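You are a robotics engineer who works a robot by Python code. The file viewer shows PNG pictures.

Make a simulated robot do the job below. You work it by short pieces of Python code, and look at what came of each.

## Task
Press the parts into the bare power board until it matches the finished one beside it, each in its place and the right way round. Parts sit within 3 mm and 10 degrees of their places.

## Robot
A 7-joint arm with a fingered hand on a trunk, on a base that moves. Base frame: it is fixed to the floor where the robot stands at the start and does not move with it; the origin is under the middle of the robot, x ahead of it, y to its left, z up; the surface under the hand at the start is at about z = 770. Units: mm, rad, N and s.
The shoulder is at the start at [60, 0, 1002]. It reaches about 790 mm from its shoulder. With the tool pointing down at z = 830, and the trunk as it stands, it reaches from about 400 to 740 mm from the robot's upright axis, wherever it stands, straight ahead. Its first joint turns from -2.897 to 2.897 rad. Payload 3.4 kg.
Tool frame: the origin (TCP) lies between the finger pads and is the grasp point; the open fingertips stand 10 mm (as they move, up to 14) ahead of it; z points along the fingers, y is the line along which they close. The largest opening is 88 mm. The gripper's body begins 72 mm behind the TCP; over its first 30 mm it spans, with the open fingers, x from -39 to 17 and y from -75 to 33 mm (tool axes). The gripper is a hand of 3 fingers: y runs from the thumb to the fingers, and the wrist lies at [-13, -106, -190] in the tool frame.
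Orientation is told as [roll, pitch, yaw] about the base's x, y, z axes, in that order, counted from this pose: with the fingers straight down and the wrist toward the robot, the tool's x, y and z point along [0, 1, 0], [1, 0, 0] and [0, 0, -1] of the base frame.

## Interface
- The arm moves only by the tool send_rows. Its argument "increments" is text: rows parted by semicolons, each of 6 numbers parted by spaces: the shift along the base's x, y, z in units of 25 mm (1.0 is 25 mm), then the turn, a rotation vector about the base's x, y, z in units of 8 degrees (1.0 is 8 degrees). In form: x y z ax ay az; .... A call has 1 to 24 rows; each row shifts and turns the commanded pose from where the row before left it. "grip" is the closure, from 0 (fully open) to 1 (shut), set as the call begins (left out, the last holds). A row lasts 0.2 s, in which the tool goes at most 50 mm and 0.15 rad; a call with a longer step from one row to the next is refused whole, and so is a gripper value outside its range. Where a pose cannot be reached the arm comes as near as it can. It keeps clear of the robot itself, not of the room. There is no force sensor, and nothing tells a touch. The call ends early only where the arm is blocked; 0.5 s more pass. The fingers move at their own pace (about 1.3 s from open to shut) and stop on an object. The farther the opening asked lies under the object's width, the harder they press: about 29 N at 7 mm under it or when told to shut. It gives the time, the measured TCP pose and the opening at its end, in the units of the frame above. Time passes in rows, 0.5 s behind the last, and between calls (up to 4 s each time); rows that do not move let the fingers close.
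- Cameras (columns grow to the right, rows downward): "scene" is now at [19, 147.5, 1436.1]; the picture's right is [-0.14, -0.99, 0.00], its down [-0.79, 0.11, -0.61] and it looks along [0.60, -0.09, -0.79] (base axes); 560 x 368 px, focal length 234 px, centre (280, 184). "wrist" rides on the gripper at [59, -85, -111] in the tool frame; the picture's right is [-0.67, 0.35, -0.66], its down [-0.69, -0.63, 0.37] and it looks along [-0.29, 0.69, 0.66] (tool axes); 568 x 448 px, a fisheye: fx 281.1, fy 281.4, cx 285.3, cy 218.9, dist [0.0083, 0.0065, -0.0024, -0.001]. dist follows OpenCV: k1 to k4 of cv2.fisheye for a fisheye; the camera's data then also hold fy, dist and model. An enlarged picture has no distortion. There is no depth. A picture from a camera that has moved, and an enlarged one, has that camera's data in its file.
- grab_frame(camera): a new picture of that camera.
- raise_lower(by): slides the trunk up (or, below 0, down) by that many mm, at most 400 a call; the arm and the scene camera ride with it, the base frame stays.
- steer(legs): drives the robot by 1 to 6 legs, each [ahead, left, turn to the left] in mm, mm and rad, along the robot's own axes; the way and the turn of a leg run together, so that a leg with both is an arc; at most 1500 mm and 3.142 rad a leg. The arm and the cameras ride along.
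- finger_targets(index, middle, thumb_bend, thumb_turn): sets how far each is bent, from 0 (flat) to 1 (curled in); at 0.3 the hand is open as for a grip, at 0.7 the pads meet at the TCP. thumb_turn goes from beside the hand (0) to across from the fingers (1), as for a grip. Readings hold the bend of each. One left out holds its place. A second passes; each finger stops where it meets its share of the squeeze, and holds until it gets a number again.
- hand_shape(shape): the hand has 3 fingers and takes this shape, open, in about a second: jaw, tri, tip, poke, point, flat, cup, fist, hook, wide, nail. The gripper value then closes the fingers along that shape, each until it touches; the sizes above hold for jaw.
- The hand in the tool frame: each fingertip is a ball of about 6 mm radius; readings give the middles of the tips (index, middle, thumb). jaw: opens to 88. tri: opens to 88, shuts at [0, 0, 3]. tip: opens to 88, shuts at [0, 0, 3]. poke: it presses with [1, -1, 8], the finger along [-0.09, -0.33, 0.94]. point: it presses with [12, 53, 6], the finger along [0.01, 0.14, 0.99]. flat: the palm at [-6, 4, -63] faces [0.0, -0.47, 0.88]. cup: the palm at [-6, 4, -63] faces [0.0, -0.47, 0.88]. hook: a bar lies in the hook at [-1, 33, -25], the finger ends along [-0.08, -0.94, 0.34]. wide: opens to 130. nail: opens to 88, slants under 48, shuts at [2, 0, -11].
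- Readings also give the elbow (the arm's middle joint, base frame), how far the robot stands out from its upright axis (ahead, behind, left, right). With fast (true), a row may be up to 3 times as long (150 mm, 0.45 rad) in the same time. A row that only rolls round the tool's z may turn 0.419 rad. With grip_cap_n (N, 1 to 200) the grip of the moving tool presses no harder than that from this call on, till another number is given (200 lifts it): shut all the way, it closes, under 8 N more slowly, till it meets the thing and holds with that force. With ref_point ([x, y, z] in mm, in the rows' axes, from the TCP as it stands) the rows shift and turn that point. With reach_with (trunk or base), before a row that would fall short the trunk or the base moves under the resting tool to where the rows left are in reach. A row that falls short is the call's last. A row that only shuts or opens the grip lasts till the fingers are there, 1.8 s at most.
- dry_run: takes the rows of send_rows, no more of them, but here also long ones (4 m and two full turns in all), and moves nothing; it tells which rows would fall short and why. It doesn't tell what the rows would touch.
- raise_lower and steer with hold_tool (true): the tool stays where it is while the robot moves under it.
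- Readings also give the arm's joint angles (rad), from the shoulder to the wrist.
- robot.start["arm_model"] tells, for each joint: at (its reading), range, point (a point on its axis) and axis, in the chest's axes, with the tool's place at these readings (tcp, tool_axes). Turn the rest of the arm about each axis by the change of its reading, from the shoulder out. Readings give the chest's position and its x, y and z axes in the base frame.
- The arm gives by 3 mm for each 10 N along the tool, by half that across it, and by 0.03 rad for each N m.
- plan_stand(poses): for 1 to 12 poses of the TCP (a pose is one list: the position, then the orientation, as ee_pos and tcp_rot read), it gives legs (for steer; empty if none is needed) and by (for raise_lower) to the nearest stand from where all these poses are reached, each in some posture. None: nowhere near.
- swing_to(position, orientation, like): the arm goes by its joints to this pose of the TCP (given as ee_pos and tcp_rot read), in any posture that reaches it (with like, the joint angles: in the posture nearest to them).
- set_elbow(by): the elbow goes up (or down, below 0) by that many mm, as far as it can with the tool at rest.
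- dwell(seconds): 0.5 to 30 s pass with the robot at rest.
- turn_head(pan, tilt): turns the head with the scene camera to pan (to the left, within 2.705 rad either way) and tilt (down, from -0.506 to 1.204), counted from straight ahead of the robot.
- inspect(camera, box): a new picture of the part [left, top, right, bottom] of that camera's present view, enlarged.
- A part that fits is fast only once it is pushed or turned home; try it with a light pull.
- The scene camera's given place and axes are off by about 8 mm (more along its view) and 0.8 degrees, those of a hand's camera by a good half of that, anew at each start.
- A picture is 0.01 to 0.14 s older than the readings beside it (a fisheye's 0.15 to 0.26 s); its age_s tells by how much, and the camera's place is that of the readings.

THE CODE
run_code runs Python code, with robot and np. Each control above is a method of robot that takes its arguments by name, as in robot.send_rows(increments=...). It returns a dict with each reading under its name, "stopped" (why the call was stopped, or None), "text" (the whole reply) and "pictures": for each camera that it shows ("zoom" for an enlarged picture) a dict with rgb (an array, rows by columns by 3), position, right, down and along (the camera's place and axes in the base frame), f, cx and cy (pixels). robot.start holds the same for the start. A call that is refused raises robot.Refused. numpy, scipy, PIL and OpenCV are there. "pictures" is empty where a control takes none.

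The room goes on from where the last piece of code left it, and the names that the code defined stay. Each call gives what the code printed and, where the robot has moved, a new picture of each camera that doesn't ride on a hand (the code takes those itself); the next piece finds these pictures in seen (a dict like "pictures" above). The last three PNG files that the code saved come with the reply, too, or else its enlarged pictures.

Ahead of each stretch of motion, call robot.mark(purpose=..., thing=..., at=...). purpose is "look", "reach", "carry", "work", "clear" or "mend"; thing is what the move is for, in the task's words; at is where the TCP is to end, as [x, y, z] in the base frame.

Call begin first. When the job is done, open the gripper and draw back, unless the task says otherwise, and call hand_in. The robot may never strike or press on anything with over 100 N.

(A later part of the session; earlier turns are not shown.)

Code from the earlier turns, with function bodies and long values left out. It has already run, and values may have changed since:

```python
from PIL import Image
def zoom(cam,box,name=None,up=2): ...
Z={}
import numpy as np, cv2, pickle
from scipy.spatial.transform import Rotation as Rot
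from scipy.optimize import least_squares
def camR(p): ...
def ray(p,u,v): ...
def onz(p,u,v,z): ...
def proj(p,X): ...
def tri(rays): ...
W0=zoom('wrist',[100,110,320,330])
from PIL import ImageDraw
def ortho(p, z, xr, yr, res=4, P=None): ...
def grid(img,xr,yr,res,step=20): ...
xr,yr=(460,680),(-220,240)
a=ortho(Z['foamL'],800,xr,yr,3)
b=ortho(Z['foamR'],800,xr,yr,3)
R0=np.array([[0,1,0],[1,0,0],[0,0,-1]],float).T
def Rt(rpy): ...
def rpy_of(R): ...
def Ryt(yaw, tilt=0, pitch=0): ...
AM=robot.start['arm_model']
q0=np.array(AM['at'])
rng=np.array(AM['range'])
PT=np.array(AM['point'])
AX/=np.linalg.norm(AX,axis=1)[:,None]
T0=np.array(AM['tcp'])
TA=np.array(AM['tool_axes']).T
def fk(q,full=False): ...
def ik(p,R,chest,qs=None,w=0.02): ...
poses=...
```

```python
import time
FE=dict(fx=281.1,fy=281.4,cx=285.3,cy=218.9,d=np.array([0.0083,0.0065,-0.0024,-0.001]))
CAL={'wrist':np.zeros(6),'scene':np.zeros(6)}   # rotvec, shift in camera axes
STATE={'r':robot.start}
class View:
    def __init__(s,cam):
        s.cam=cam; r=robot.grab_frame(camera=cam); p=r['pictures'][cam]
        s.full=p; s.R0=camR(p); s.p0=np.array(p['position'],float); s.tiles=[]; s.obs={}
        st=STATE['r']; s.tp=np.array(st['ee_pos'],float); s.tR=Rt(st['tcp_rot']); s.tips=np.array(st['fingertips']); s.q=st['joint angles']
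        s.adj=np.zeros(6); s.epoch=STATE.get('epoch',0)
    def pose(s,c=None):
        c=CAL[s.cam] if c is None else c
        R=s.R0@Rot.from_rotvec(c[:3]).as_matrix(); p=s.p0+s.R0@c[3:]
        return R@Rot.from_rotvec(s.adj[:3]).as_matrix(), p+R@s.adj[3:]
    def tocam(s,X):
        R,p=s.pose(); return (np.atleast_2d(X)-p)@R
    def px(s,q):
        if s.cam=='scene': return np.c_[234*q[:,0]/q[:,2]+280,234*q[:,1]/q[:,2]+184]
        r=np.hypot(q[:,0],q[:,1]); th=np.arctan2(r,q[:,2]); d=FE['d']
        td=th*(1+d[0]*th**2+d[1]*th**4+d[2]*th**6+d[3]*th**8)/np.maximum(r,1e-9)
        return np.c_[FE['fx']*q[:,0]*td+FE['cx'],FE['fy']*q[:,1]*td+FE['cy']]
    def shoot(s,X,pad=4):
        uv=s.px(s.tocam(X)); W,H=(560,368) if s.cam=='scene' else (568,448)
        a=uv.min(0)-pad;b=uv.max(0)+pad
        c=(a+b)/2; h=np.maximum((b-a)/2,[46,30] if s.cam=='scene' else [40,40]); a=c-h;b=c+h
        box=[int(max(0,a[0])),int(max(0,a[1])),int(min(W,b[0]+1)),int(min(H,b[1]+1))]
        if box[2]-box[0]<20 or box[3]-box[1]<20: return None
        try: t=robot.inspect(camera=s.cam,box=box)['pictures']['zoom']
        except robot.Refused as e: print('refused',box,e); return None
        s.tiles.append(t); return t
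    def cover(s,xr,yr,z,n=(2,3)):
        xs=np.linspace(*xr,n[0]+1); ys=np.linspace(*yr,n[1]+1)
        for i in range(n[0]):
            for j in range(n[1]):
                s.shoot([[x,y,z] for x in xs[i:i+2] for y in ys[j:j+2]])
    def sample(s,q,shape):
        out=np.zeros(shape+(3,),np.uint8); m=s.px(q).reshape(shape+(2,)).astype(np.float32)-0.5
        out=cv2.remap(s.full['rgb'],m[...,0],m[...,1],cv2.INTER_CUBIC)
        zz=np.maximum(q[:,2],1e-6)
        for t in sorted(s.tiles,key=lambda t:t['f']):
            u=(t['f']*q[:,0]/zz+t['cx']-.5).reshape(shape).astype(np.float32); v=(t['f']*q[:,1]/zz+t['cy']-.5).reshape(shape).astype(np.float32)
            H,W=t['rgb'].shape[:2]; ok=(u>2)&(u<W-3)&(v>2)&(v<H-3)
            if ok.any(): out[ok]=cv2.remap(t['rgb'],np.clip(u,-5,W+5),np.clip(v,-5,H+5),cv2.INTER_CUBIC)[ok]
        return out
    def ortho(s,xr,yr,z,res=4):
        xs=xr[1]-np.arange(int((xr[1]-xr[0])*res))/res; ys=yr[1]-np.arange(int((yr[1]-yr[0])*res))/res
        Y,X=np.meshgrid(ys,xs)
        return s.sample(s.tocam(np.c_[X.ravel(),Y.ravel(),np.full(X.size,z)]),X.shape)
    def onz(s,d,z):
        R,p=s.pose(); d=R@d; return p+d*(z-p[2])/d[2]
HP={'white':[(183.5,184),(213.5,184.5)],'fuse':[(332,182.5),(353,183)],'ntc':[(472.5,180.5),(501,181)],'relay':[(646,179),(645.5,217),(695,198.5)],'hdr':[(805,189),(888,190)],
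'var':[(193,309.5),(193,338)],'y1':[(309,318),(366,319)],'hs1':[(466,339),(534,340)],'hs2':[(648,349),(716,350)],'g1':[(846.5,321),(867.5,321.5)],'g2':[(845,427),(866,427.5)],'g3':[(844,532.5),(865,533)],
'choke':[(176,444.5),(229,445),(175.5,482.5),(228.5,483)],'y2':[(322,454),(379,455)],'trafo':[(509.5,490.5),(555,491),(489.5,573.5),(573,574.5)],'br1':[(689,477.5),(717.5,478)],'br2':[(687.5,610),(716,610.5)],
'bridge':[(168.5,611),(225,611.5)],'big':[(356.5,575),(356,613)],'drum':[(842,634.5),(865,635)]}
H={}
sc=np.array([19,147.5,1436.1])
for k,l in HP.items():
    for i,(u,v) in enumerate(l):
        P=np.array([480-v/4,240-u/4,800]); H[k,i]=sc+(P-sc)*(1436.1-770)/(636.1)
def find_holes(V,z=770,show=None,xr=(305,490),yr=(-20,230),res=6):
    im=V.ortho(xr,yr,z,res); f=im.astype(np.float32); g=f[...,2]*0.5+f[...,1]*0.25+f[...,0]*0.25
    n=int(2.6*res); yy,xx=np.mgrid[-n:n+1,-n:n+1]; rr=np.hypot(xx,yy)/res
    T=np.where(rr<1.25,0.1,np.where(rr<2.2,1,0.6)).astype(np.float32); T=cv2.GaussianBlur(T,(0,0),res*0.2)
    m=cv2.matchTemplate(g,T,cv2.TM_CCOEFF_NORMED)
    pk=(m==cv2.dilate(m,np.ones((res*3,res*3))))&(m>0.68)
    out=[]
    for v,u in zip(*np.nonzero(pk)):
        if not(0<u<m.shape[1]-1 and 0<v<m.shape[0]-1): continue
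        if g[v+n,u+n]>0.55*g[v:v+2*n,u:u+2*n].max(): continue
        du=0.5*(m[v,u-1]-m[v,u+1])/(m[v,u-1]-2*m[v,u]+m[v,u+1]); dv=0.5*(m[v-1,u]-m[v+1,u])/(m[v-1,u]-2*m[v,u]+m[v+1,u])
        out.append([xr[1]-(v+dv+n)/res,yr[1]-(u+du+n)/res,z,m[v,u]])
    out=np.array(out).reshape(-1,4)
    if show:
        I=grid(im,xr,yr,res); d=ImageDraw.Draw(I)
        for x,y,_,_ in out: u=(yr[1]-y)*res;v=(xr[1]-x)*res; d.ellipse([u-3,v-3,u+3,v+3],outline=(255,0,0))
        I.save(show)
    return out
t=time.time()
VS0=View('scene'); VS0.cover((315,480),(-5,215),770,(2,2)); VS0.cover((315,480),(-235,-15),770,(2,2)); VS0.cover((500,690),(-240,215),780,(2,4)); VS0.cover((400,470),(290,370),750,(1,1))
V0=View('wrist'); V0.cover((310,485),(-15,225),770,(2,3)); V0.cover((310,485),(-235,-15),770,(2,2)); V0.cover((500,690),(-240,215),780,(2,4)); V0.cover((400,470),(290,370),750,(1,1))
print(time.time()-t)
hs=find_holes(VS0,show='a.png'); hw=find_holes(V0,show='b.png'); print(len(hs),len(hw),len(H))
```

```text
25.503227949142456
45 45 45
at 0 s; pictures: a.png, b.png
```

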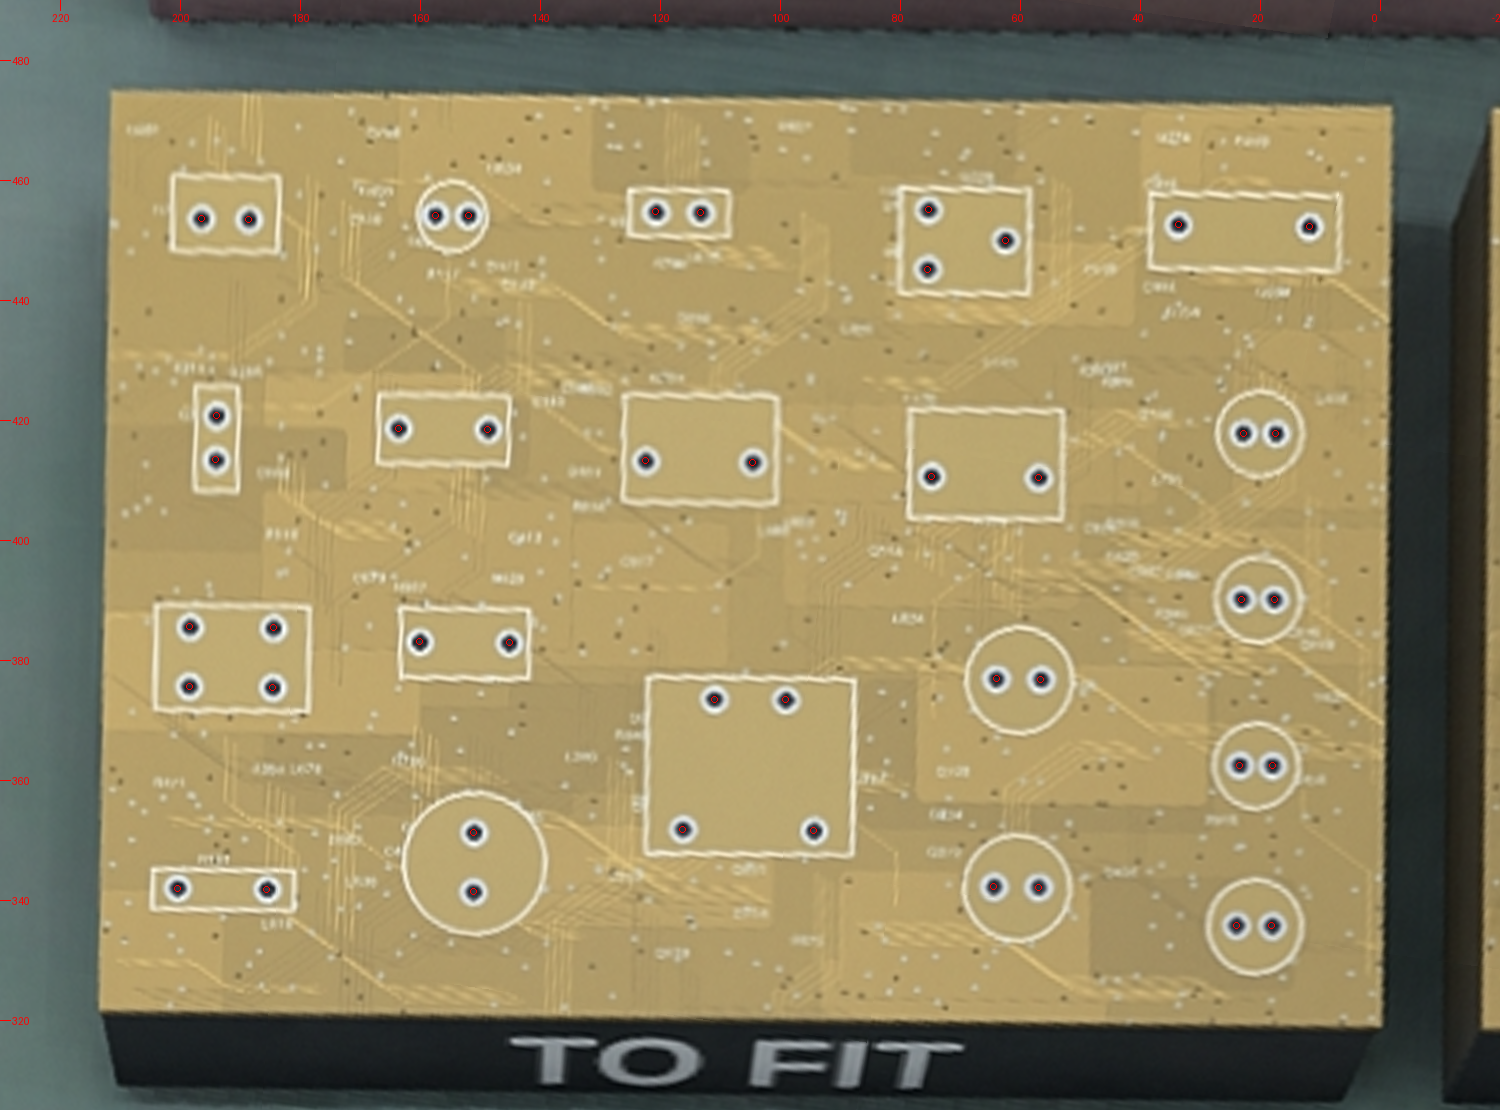

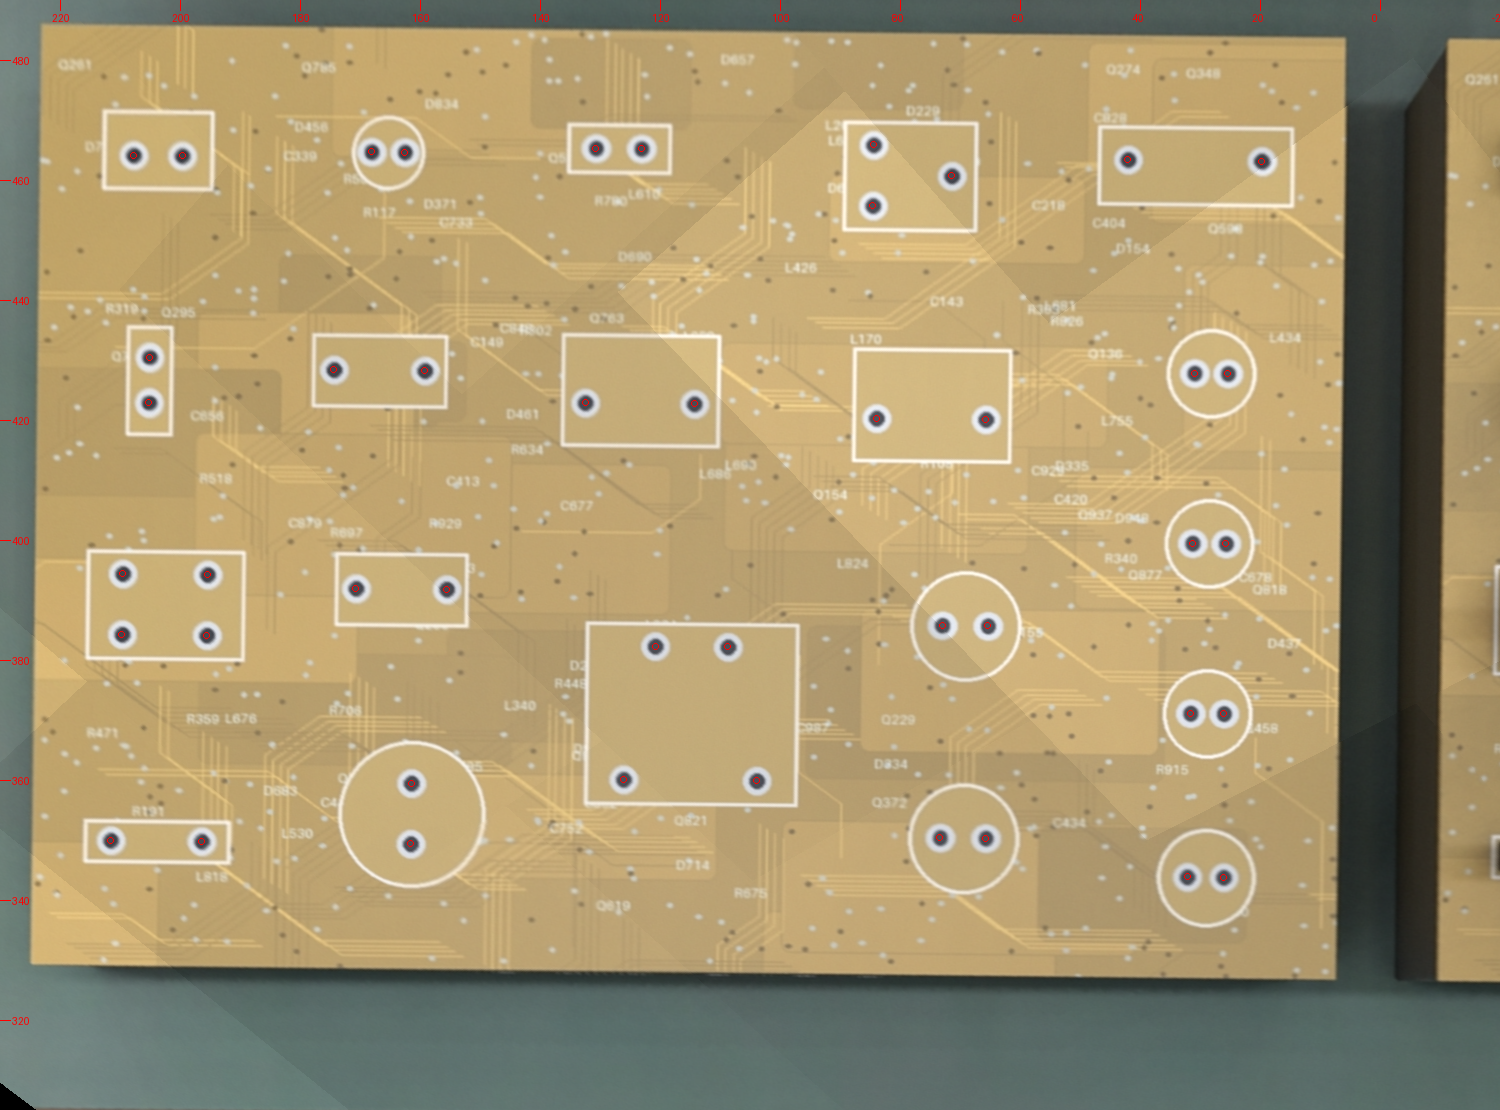

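```python
def match(V,found,guess=np.zeros(2),keys=None,tol=1.6):
    keys=[k for k in H if k[0]!='f'] if keys is None else keys
    A=np.array([H[k][:2] for k in keys]); B=found[:,:2]
    if len(B)==0: return 0
    best=None
    for a in A:
        for b in B:
            t=b-a
            if np.linalg.norm(t-guess)>16: continue
            D=np.linalg.norm(A[:,None]+t-B[None],axis=2).min(0); sc=np.sum(np.maximum(0,2.5-D))
            if best is None or sc>best[0]: best=(sc,t)
    if best is None: return 0
    P=A+best[1]
    for it in range(3):
        D=np.linalg.norm(P[:,None]-B[None],axis=2); j=D.argmin(1); ok=D.min(1)<(2.5 if it==0 else tol)
        if ok.sum()>=8:
            M=np.linalg.lstsq(np.c_[A[ok],np.ones(ok.sum())],B[j[ok]],rcond=None)[0]; P=np.c_[A,np.ones(len(A))]@M
    n=0
    for i,k in enumerate(keys):
        if ok[i]:
            q=V.tocam(found[j[i],:3])[0]; V.obs[k]=q/np.linalg.norm(q); n+=1
    return n
print(match(VS0,hs),match(V0,hw,np.array([9,9])))
xr,yr=(500,690),(-20,230)
grid(V0.ortho(xr,yr,770,6),xr,yr,6).save('a.png')
Image.fromarray(V0.tiles[-1]['rgb']).resize((1000,1000)).save('b.png')
xr,yr=(320,500),(-220,20)
grid(V0.ortho(xr,yr,770,6),xr,yr,6).save('c.png')
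```

```text
45 45
at 0 s; pictures: a.png, b.png, c.png
```

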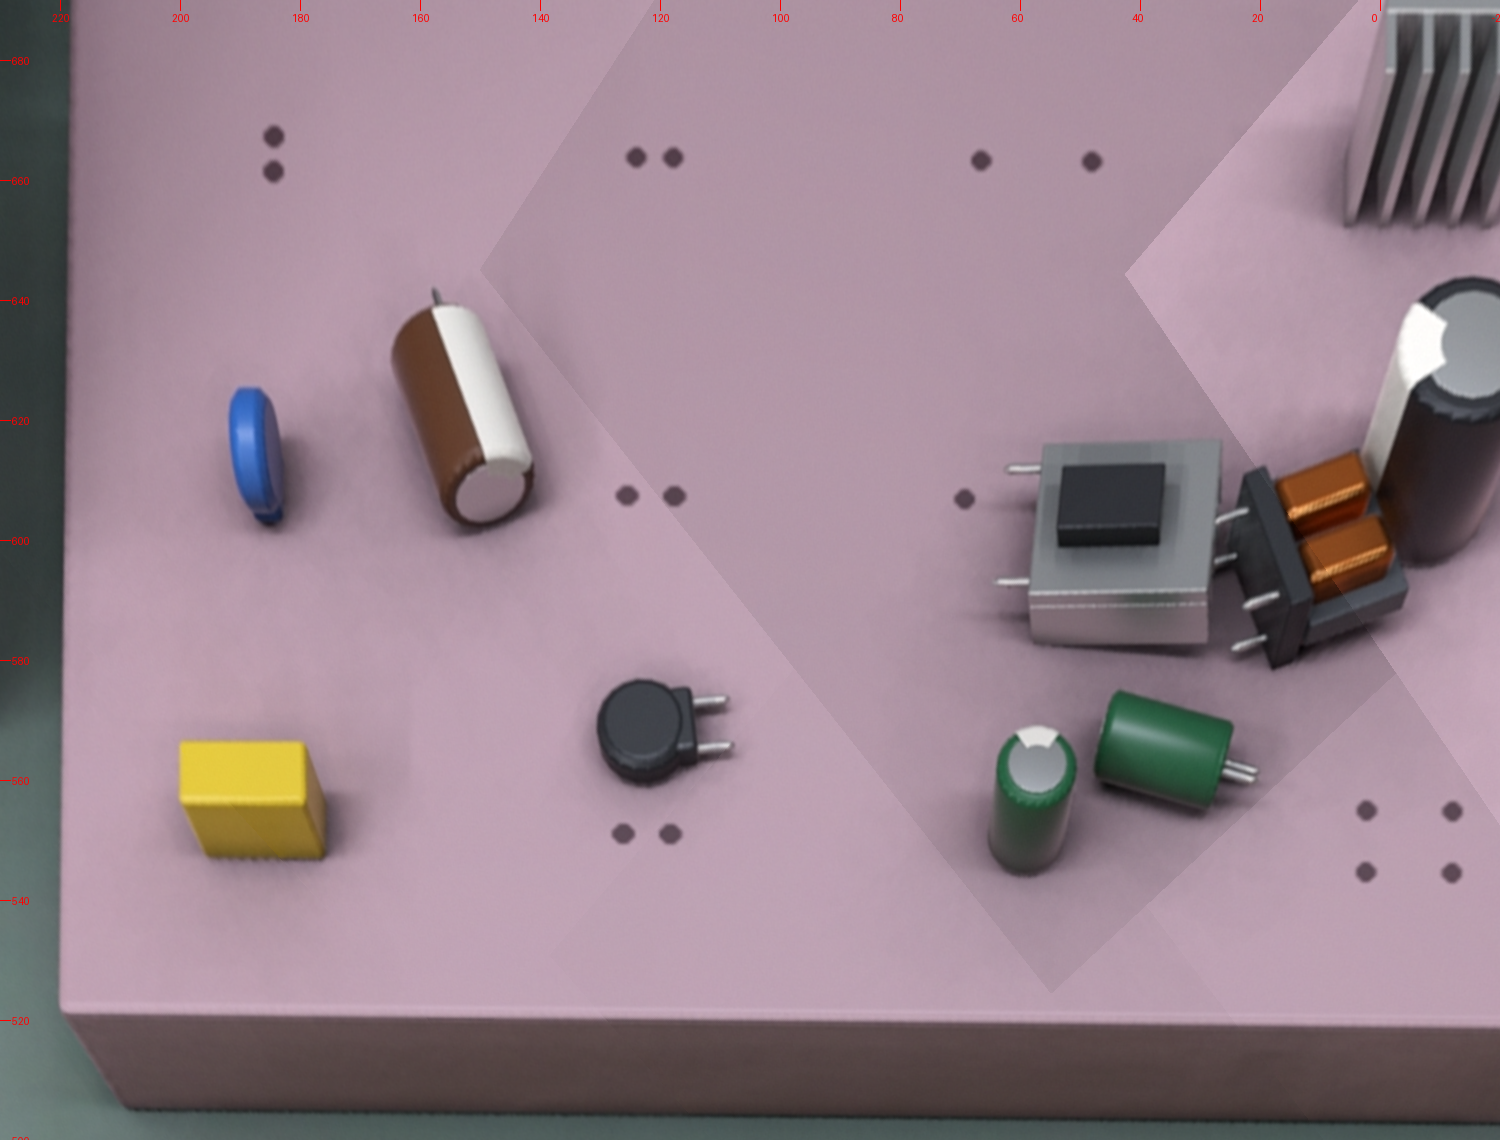

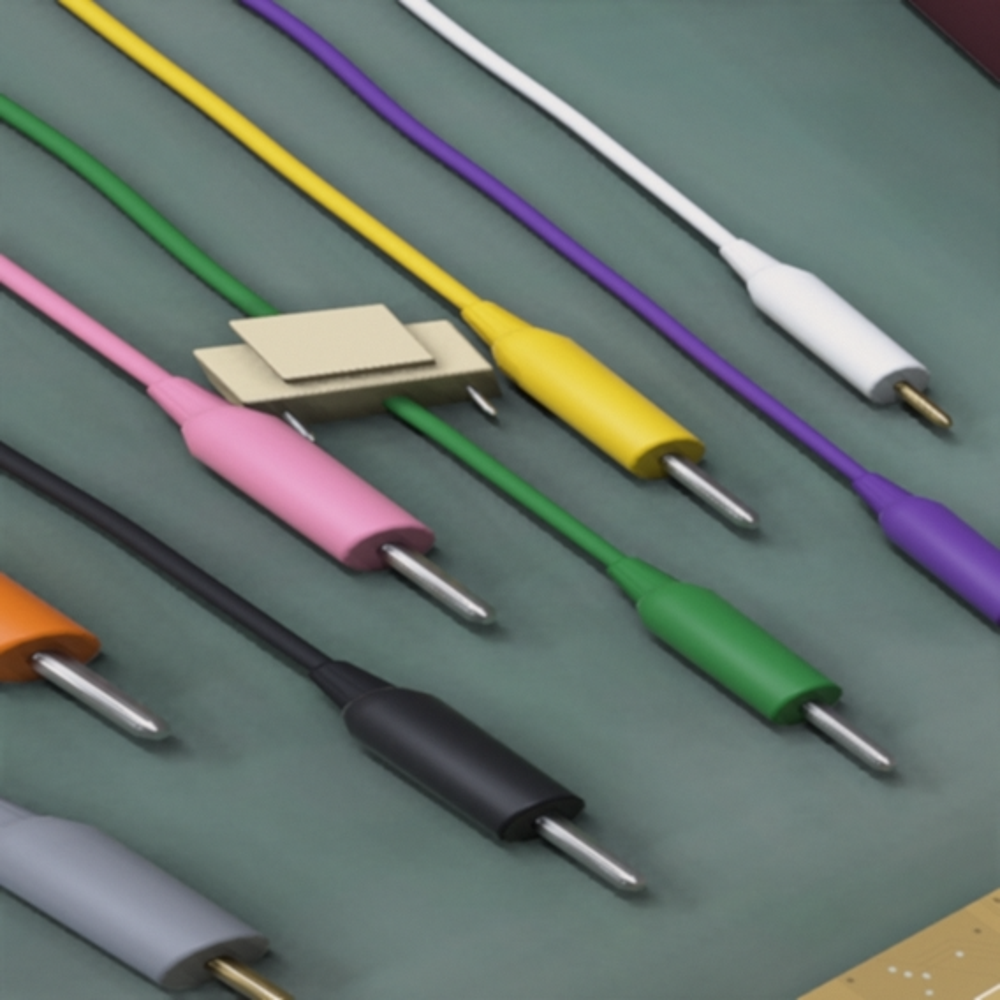

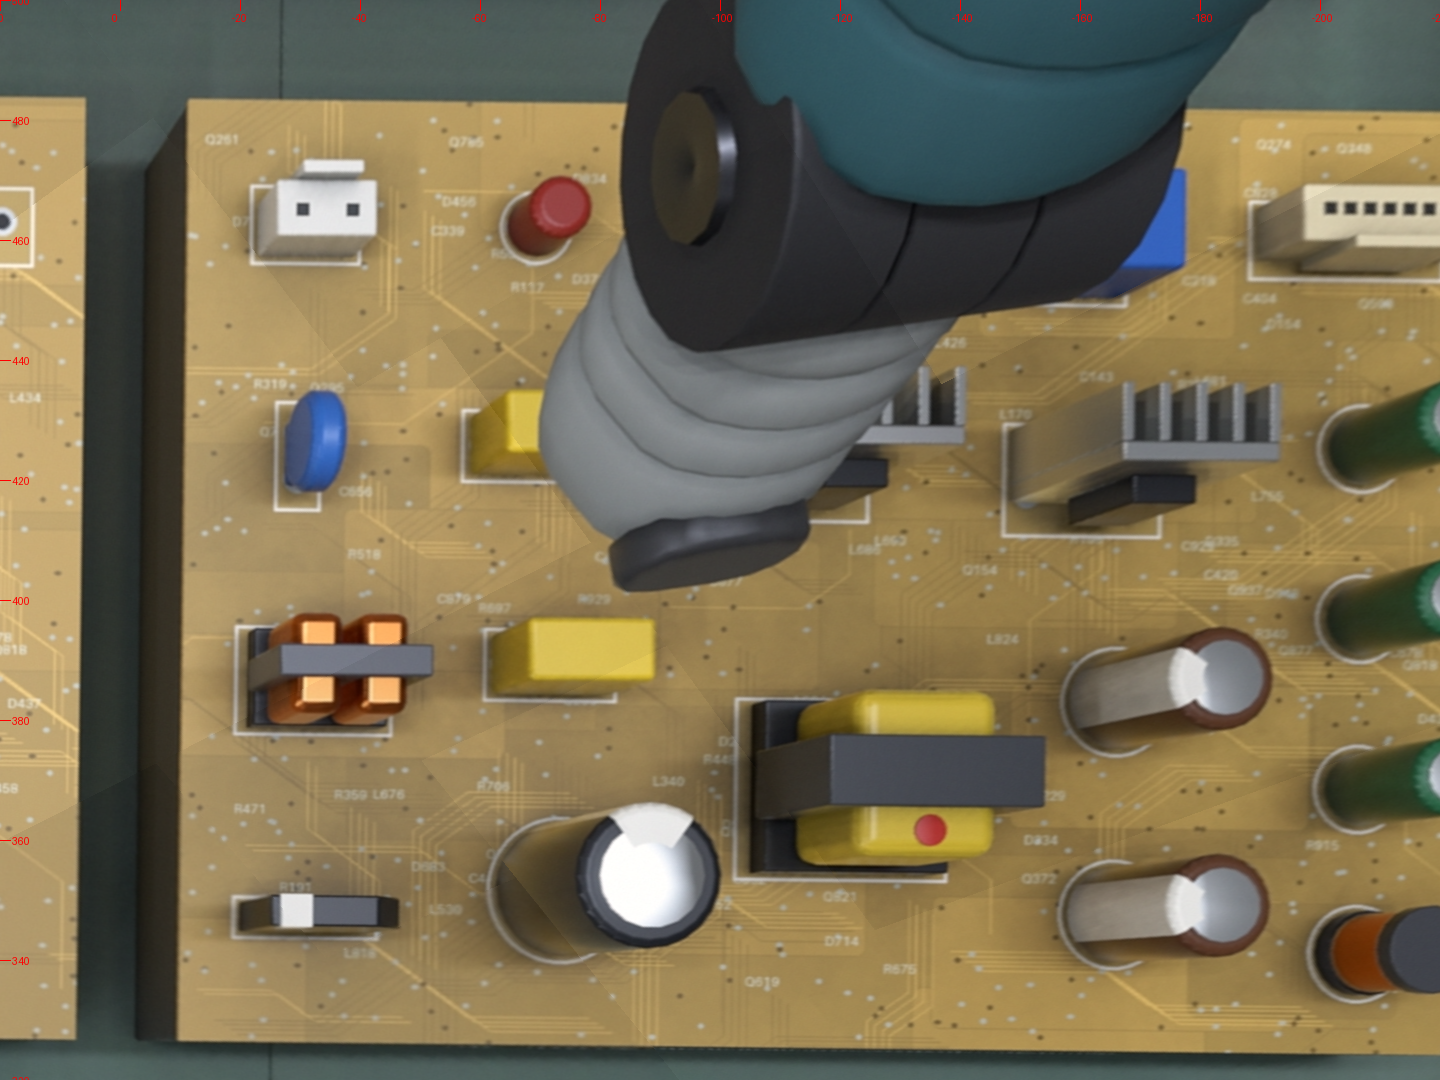

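```python
from scipy.spatial.transform import Slerp
FH={'A':[(274,136),(274,171)],'B':[(636,157),(673,157)],'C':[(981,160),(1092,161)],'D':[(627,495),(674,495)],'E':[(964,499)],'F':[(623,833),(670,833)],'G':[(1366,811),(1452,811),(1366,872),(1452,872)]}
FK=[]
for k,l in FH.items():
    for i,(u,v) in enumerate(l):
        H['f',k+str(i)]=np.array([690-v/6,230-u/6,770.]); FK.append(('f',k+str(i)))
BK=[k for k in H if k[0]!='f']
def find_fholes(V,z=770,show=None,xr=(505,690),yr=(-230,220),res=5):
    im=V.ortho(xr,yr,z,res); g=im.astype(np.float32).mean(2)
    n=int(2.8*res); yy,xx=np.mgrid[-n:n+1,-n:n+1]; rr=np.hypot(xx,yy)/res
    T=cv2.GaussianBlur(np.where(rr<1.65,0.4,1).astype(np.float32),(0,0),res*0.2)
    m=cv2.matchTemplate(g,T,cv2.TM_CCOEFF_NORMED)
    pk=(m==cv2.dilate(m,np.ones((res*3,res*3))))&(m>0.86)
    out=[]
    for v,u in zip(*np.nonzero(pk)):
        if not(0<u<m.shape[1]-1 and 0<v<m.shape[0]-1): continue
        if g[v+n,u+n]>0.75*g[v:v+2*n,u:u+2*n].max(): continue
        du=0.5*(m[v,u-1]-m[v,u+1])/(m[v,u-1]-2*m[v,u]+m[v,u+1]); dv=0.5*(m[v-1,u]-m[v+1,u])/(m[v-1,u]-2*m[v,u]+m[v+1,u])
        out.append([xr[1]-(v+dv+n)/res,yr[1]-(u+du+n)/res,z,m[v,u]])
    out=np.array(out).reshape(-1,4)
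    if show:
        I=grid(im,xr,yr,res); d=ImageDraw.Draw(I)
        for x,y,_,_ in out: u=(yr[1]-y)*res;v=(xr[1]-x)*res; d.ellipse([u-3,v-3,u+3,v+3],outline=(255,0,0))
        I.save(show)
    return out
print(match(V0,find_fholes(V0),keys=FK),match(VS0,find_fholes(VS0),np.array([-12,-10]),keys=FK))
CMD={'p':np.array(robot.start['ee_pos'],float),'R':Rt(robot.start['tcp_rot'])}
def meas():
    r=STATE['r']; return np.array(r['ee_pos'],float),Rt(r['tcp_rot'])
def rep(r):
    STATE['r']=r; p,R=meas()
    print('t',r['clock'],'pos',p,'rpy',np.degrees(r['tcp_rot']),'w',r['gripper_width'],'err',p-CMD['p'],np.degrees(Rot.from_matrix(R@CMD['R'].T).as_rotvec()),'stopped',r['stopped'])
def rows_of(poses,p=None,R=None):
    p=CMD['p'] if p is None else p; R=CMD['R'] if R is None else R; rows=[]
    for pp,RR in poses:
        rows.append(np.r_[(pp-p)/25,Rot.from_matrix(RR@R.T).as_rotvec()/np.radians(8)]); p,R=pp,RR
    return rows
def txt(rows): return '; '.join(' '.join('%.5f'%x for x in r) for r in rows)
def G(w): return float(np.clip(1-w/88,0,1))
def send(poses,grip=None,cap=None,quiet=False):
    for i in range(0,len(poses),24):
        ps=poses[i:i+24]; kw={}
        if grip is not None and i==0: kw['grip']=grip
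        if cap is not None: kw['grip_cap_n']=cap
        r=robot.send_rows(increments=txt(rows_of(ps)),**kw)
        CMD['p'],CMD['R']=np.array(ps[-1][0],float),ps[-1][1]
        STATE['r']=r
        if r['stopped']: print(r['text']); break
    if not quiet: rep(r)
    return r
def path(wps,vmax=40,wmax=0.135,rnd=25,p0=None,R0_=None,nmin=1):
    # wps: list of (pos,R); corners rounded; eased timing
    P=[CMD['p'] if p0 is None else p0]+[np.array(w[0],float) for w in wps]; Rs=[CMD['R'] if R0_ is None else R0_]+[w[1] for w in wps]
    pts=[];rots=[]
    for i in range(len(P)-1):
        rv=Rot.from_matrix(Rs[i+1]@Rs[i].T).as_rotvec()
        n=max(2,int(max(np.linalg.norm(P[i+1]-P[i])/vmax,np.linalg.norm(rv)/wmax)*40))
        for t in np.arange(n)/n: pts.append(P[i]+t*(P[i+1]-P[i])); rots.append(Rot.from_rotvec(rv*t).as_matrix()@Rs[i])
    pts.append(P[-1]); rots.append(Rs[-1]); pts=np.array(pts); N=len(pts)
    if len(P)>2 and rnd>0:
        h=int(rnd/vmax*40); q=pts.copy()
        for i in range(N):
            k=min(h,i,N-1-i); q[i]=pts[i-k:i+k+1].mean(0)
        pts=q
    L=(N-1)/40; n=max(nmin,int(np.ceil(L+1.5)))
    v=np.minimum(np.minimum(np.arange(1,n+1),np.arange(n,0,-1))/2.5,1); s=np.cumsum(v)/v.sum()
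    out=[]
    for t in s:
        x=t*(N-1); i=min(int(x),N-2); a=x-i
        out.append((pts[i]*(1-a)+pts[i+1]*a, Rot.from_rotvec(a*Rot.from_matrix(rots[i+1]@rots[i].T).as_rotvec()).as_matrix()@rots[i]))
    return out
def go(wps,grip=None,cap=None,**k): return send(path(wps,**k),grip,cap)
robot.mark(purpose='reach',thing='yellow capacitor',at=[545,-70,782])
r=go([([500,-30,925],Ryt(0))],grip=G(60))
print(r['text'])
V1=View('wrist'); V1.cover((315,490),(-10,225),770,(2,3)); V1.cover((505,690),(-230,215),775,(2,4))
print(match(V1,find_holes(V1),np.array([9,9])),match(V1,find_fholes(V1,show='a.png'),keys=FK))
Image.fromarray(V1.full['rgb']).resize((1136,896)).save('b.png')
```

```text
15 15
t 1.7 pos [502.3 -28.9 926.9] rpy [-0.11  0.11  0.06] w 61.8 err [2.3 1.1 1.9] [-0.11  0.11  0.06] stopped None
clock: 1.7
ee_pos: [502.3, -28.9, 926.9]
tcp_rot: [-0.002, 0.002, 0.001]
gripper_width: 61.8
shape: jaw
bend: [0.43, 0.43, 0.42, 0.99]
fingertips: [[5.5, 34.6, 4.2], [-8.9, 35.5, 3.4], [-0.2, -36.5, 3.4]]
joint angles: [0.028, 0.099, -0.101, 2.053, 0.246, 0.358, -0.33]
elbow: [118.9, -1.2, 1260.4]
joints allow a turn about the tool's z of: [0.0, 0.0]
trunk travel left (down, up): [-475.0, 115.0]
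robot x, y, heading: [2.5, -1.3, -0.002]
stands out: [561.0, 245.0, 238.0, 237.0]
chest position: [-0.3, 0.2, 1001.0]
chest axes: [[1.0, 0.0, 0.0003], [0.0, 1.0, -0.0005], [-0.0003, 0.0005, 1.0]]
head pan, tilt: [-0.14, 0.92]
32 15
at 2 s; pictures: scene, b.png
```

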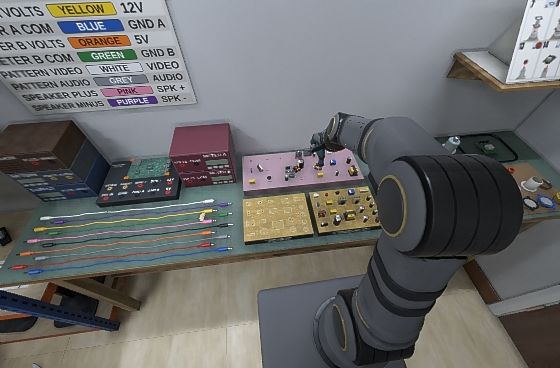

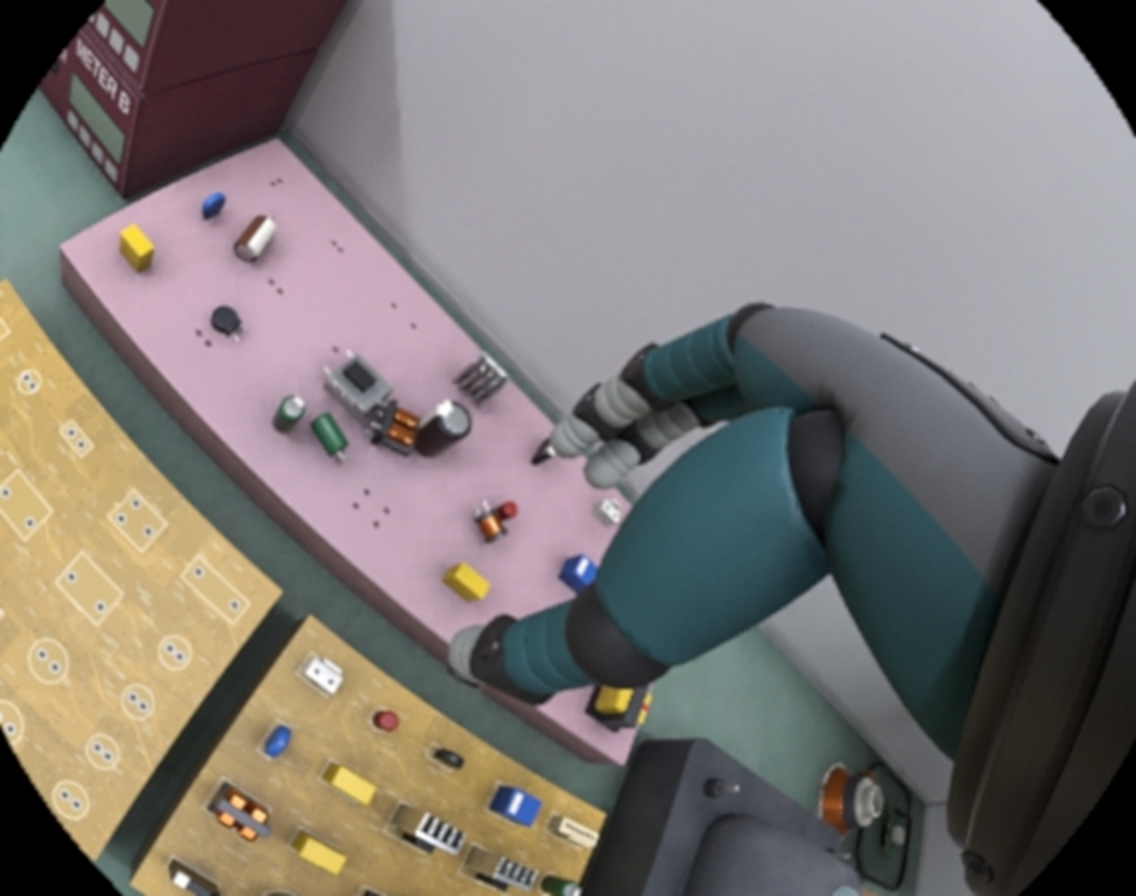

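```python
MR=V0.tR.T@V0.R0; Mp=V0.tR.T@(V0.p0-V0.tp); print(MR.T*100,Mp)
print(V1.tR.T@(V1.p0-V1.tp), np.degrees(Rot.from_matrix(V1.tR.T@V1.R0@MR.T).as_rotvec()))
p=robot.grab_frame(camera='wrist'); print(p.keys(), p['pictures']['wrist']['position'],V1.p0)
VIEWS=[VS0,V0,V1]; ZP={'b':770.,'f':770.}
from scipy.sparse import lil_matrix
def bundle(verbose=True,sp=0.4,sr=0.0012,extra=None):
    keys=list(H); ki={k:i for i,k in enumerate(keys)}; nk=len(keys); nv=len(VIEWS)
    x0=np.r_[CAL['wrist'],CAL['scene'],ZP['b'],ZP['f'],np.array([H[k][:2] for k in keys]).ravel(),np.array([v.adj for v in VIEWS]).ravel()]
    isf=np.array([k[0]=='f' for k in keys])
    OB=[(np.array([ki[k] for k in v.obs],int),np.array(list(v.obs.values())).reshape(-1,3)) for v in VIEWS]
    def setx(x):
        CAL['wrist']=x[:6].copy();CAL['scene']=x[6:12].copy();ZP['b'],ZP['f']=x[12:14]
        P=np.c_[x[14:14+2*nk].reshape(-1,2),np.where(isf,x[13],x[12])]
        for i,v in enumerate(VIEWS): v.adj=x[14+2*nk+6*i:20+2*nk+6*i].copy()
        return P
    def f(x,parts=False):
        P=setx(x); out=[]
        for v,(ii,d) in zip(VIEWS,OB):
            q=v.tocam(P[ii]) if len(ii) else np.zeros((0,3)); q/=np.linalg.norm(q,axis=1)[:,None]; out.append((q-d).ravel()/0.0003)
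        if parts: return out
        for v in VIEWS: out.append(np.r_[v.adj[:3]/sr,v.adj[3:]/sp])
        out.append(np.r_[x[:3]/0.006,x[3:6]/3,x[6:9]/0.01,x[9:12]/7])
        if extra: out.append(extra())
        return np.concatenate(out)
    s=least_squares(f,x0,loss='soft_l1',x_scale='jac',max_nfev=40); P=setx(s.x)
    for k in keys: H[k]=P[ki[k]].copy()
    if verbose:
        cov=np.linalg.pinv(s.jac.T@s.jac); sd=np.sqrt(np.diag(cov))
        print('wrist',np.degrees(CAL['wrist'][:3]),CAL['wrist'][3:],'+-',np.degrees(sd[:3]),sd[3:6]); print('scene',np.degrees(CAL['scene'][:3]),CAL['scene'][3:]); print('z',ZP,sd[12:14])
        for i,(v,o) in enumerate(zip(VIEWS,f(s.x,True))): print(i,v.cam,len(v.obs),'rms %.2f'%np.sqrt(np.mean(o**2)),np.degrees(v.adj[:3]),v.adj[3:])
        d=lambda k,a=0,b=1: round(np.linalg.norm(H[k,a]-H[k,b]),3)
        print('pitches',d('y1'),d('hs1'),d('hdr'),d('big'),d('trafo',2,3),d('br1'),d('g1'),d('drum'),d('white'),d('fuse'),d('ntc'),d('choke'),d('bridge'))
bundle()
print(H['y1',0],H['y1',1],H['f','G0'])
```

```text
[[-67.    34.72 -65.61]
 [-68.45 -63.09  36.52]
 [-28.72  69.39  66.04]] [  60.28  -83.74 -110.7 ]
[  58.87  -86.96 -109.64] [-0.12  0.08 -0.09]
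dict_keys(['stopped', 'text', 'taken', 'pictures']) [ 415.5   30.1 1036.6] [ 415.5   30.1 1036.6]
wrist [ 0.01 -0.13 -0.49] [ 1.66  2.57 -1.48] +- [0.24 0.18 0.32] [3.31 3.94 3.47]
scene [ 0.23 -0.16 -0.58] [ -1.32   0.   -10.87]
z {'b': np.float64(769.8837283231929), 'f': np.float64(774.6924877314153)} [9.81 9.72]
0 scene 60 rms 0.35 [ 0.14 -0.08 -0.01] [-0.05  0.13 -1.26]
1 wrist 60 rms 0.34 [ 0.04 -0.01 -0.21] [ 0.64  2.33 -0.02]
2 wrist 47 rms 0.31 [-0.01 -0.37 -0.15] [ 1.35  1.47 -2.04]
pitches 15.177 18.214 22.306 10.112 22.291 7.616 5.587 6.085 8.063 5.503 7.574 14.11 15.138
[422.53 168.19 769.88] [422.59 153.01 769.88] [548.13  -1.43 774.69]
at 2 s; pictures: none, as the robot has not moved
```

```python
r=robot.dwell(seconds=0.5); rep(r); print(r['joint angles'],r['fingertips'],r['chest position'])
p=robot.grab_frame(camera='wrist')['pictures']['wrist']; tp,tR=meas()
print(p['position'],tR.T@(p['position']-tp),np.degrees(Rot.from_matrix(tR.T@camR(p)@MR.T).as_rotvec()))
a,b=fk(np.array(r['joint angles'])); print(a+r['chest position'],np.degrees(rpy_of(b)))
```

```text
t 2.2 pos [502.1 -28.7 927. ] rpy [-0.11 -0.06  0.06] w 61.8 err [2.1 1.3 2. ] [-0.11 -0.06  0.06] stopped None
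[0.028, 0.098, -0.101, 2.054, 0.246, 0.356, -0.328] [[5.5, 34.6, 4.2], [-8.9, 35.5, 3.4], [-0.2, -36.5, 3.4]] [-0.4, 0.2, 1001.0]
[ 415.2   30.3 1036.5] [  58.87  -86.73 -109.7 ] [-0.04  0.07 -0.06]
[501.73 -29.9  925.47] [ 0.02 -0.06 -0.01]
at 2 s; pictures: scene
```

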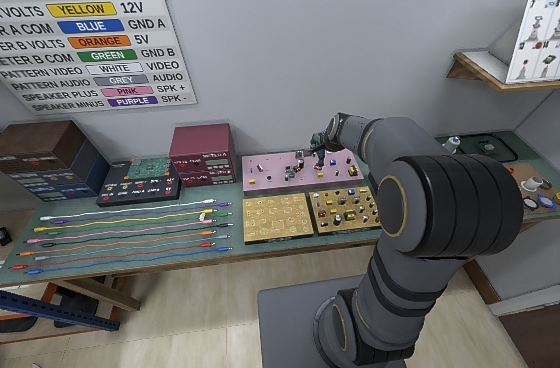

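```python
Mp=np.array([59.,-85,-111])
PITCH=[('y1',0,1,15),('y2',0,1,15),('hs1',0,1,18),('hs2',0,1,18),('hdr',0,1,22),('trafo',2,3,22),('bridge',0,1,15),('choke',0,1,14),('choke',2,3,14),('big',0,1,10)]
def bundle(verbose=True,sp=1.0,sr=0.004):
    keys=list(H); ki={k:i for i,k in enumerate(keys)}; nk=len(keys); nv=len(VIEWS)
    x0=np.r_[CAL['wrist'],CAL['scene'],ZP['b'],ZP['f'],np.array([H[k][:2] for k in keys]).ravel(),np.array([v.adj for v in VIEWS]).ravel()]
    isf=np.array([k[0]=='f' for k in keys])
    OB=[(np.array([ki[k] for k in v.obs],int),np.array(list(v.obs.values())).reshape(-1,3)) for v in VIEWS]
    def setx(x):
        CAL['wrist']=x[:6].copy();CAL['scene']=x[6:12].copy();ZP['b'],ZP['f']=x[12:14]
        P=np.c_[x[14:14+2*nk].reshape(-1,2),np.where(isf,x[13],x[12])]
        for i,v in enumerate(VIEWS): v.adj=x[14+2*nk+6*i:20+2*nk+6*i].copy()
        return P
    def f(x,parts=False):
        P=setx(x); out=[]
        for v,(ii,d) in zip(VIEWS,OB):
            q=v.tocam(P[ii]) if len(ii) else np.zeros((0,3)); q/=np.linalg.norm(q,axis=1)[:,None]; e=(q-d).ravel()/0.0002
            out.append(e/(1+(e/2)**2)**0.25)
        if parts: return out
        for v in VIEWS: out.append(np.r_[v.adj[:3]/sr,v.adj[3:]/sp])
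        out.append(np.r_[x[:3]/0.006,x[3:6]/3,x[6:9]/0.01,x[9:12]/7])
        out.append([(np.linalg.norm(P[ki[k,a]]-P[ki[k,b]])-d)/0.03 for k,a,b,d in PITCH])
        return np.concatenate(out)
    s=least_squares(f,x0,x_scale='jac',max_nfev=40); P=setx(s.x)
    for k in keys: H[k]=P[ki[k]].copy()
    if verbose:
        cov=np.linalg.pinv(s.jac.T@s.jac); sd=np.sqrt(np.diag(cov))
        print('wrist',np.degrees(CAL['wrist'][:3]),CAL['wrist'][3:],'+-',np.degrees(sd[:3]),sd[3:6]); print('scene',np.degrees(CAL['scene'][:3]),CAL['scene'][3:]); print('z',ZP,sd[12:14])
        for i,(v,o) in enumerate(zip(VIEWS,f(s.x,True))): print(i,v.cam,len(v.obs),'rms %.2f'%np.sqrt(np.mean(o**2)),np.degrees(v.adj[:3]),v.adj[3:])
        d=lambda k,a=0,b=1: float(round(np.linalg.norm(H[k,a]-H[k,b]),3))
        print('pitches',d('y1'),d('hs1'),d('hdr'),d('big'),d('trafo',2,3),d('br1'),d('g1'),d('drum'),d('white'),d('fuse'),d('ntc'),d('choke'),d('bridge'))
bundle()
class Look:
    # a virtual pinhole picture from view V, aimed at X, half-size h mm
    def __init__(s,V,X,h=20,n=700,shoot=True,up=None):
        X=np.array(X,float); s.V=V; R,p=V.pose(); a=X-p; D=np.linalg.norm(a); a/=D
        up=np.array([0.05,0,1.]) if up is None else np.array(up,float)
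        rt=np.cross(a,up); rt/=np.linalg.norm(rt); dn=np.cross(a,rt)
        s.B=R.T@np.c_[rt,dn,a]; s.f=n/2/h*D; s.n=n
        if shoot: V.shoot([X+h*(i*rt+j*dn) for i in(-1,1) for j in(-1,1)],pad=2)
        u,v=np.meshgrid(np.arange(n)+.5,np.arange(n)+.5)
        s.img=V.sample(np.c_[(u.ravel()-n/2)/s.f,(v.ravel()-n/2)/s.f,np.ones(n*n)]@s.B.T,(n,n)); s.reset()
    def reset(s): s.im=Image.fromarray(s.img); s.d=ImageDraw.Draw(s.im); return s
    def ray(s,u,v):
        R,p=s.V.pose(); d=R@s.B@np.array([(u-s.n/2)/s.f,(v-s.n/2)/s.f,1]); return p,d/np.linalg.norm(d)
    def onz(s,u,v,z):
        o,d=s.ray(u,v); return o+d*(z-o[2])/d[2]
    def uv(s,X):
        q=s.V.tocam(X)@s.B; return s.f*q[:,:2]/q[:,2:]+s.n/2
    def line(s,X,c=(255,0,0)): s.d.line([tuple(x-.5) for x in s.uv(X)],fill=c,width=1)
    def dot(s,X,c=(255,0,0),r=3):
        for u,v in s.uv(X)-.5: s.d.line([(u-r,v),(u+r,v)],fill=c); s.d.line([(u,v-r),(u,v+r)],fill=c)
def sheet(Ls,name='a.png',cols=None):
    cols=cols or min(len(Ls),3); n=Ls[0].n; rows=(len(Ls)+cols-1)//cols
    I=Image.new('RGB',(n*cols,n*rows))
    for i,L in enumerate(Ls): I.paste(L.im,(n*(i%cols),n*(i//cols)))
    I.save(name)
for k in FK: print(k,H[k])
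La=Look(V1,[547,-67,783],shoot=True); Lb=Look(V0,[547,-67,783],shoot=False)
sheet([La,Lb])
xr,yr=(520,630),(-90,80)
V1.cover(xr,yr,780,(2,3))
grid(V1.ortho(xr,yr,ZP['f'],9),xr,yr,9,10).save('b.png')
```

```text
wrist [-0.05 -0.17  0.08] [0.55 1.18 0.71] +- [0.21 0.18 0.22] [2.77 2.77 2.77]
scene [ 0.44 -0.07  0.  ] [-7.53 -1.36 -2.7 ]
z {'b': np.float64(771.7829035057925), 'f': np.float64(776.7283885511765)} [2.89 2.9 ]
0 scene 60 rms 0.15 [ 0.07 -0.01  0.  ] [-0.15 -0.03 -0.05]
1 wrist 60 rms 0.24 [0.07 0.06 0.03] [0.16 1.   2.22]
2 wrist 47 rms 0.20 [-0.1  -0.14  0.  ] [-0.1  -0.87 -2.15]
pitches 14.999 18.006 22.003 10.001 22.0 7.521 5.511 5.996 8.012 5.46 7.505 14.0 15.001
('f', 'A0') [660.09 180.44 776.73]
('f', 'A1') [654.42 180.51 776.73]
('f', 'B0') [656.53 121.46 776.73]
('f', 'B1') [656.46 115.45 776.73]
('f', 'C0') [655.84  65.42 776.73]
('f', 'C1') [655.61  47.44 776.73]
('f', 'D0') [601.54 122.92 776.73]
('f', 'D1') [601.44 115.27 776.73]
('f', 'E0') [600.85  68.08 776.73]
('f', 'F0') [546.52 123.57 776.73]
('f', 'F1') [546.43 115.91 776.73]
('f', 'G0') [550.07   2.66 776.73]
('f', 'G1') [549.9  -11.31 776.73]
('f', 'G2') [540.07   2.78 776.73]
('f', 'G3') [539.9  -11.2  776.73]
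at 2 s; pictures: a.png, b.png
```

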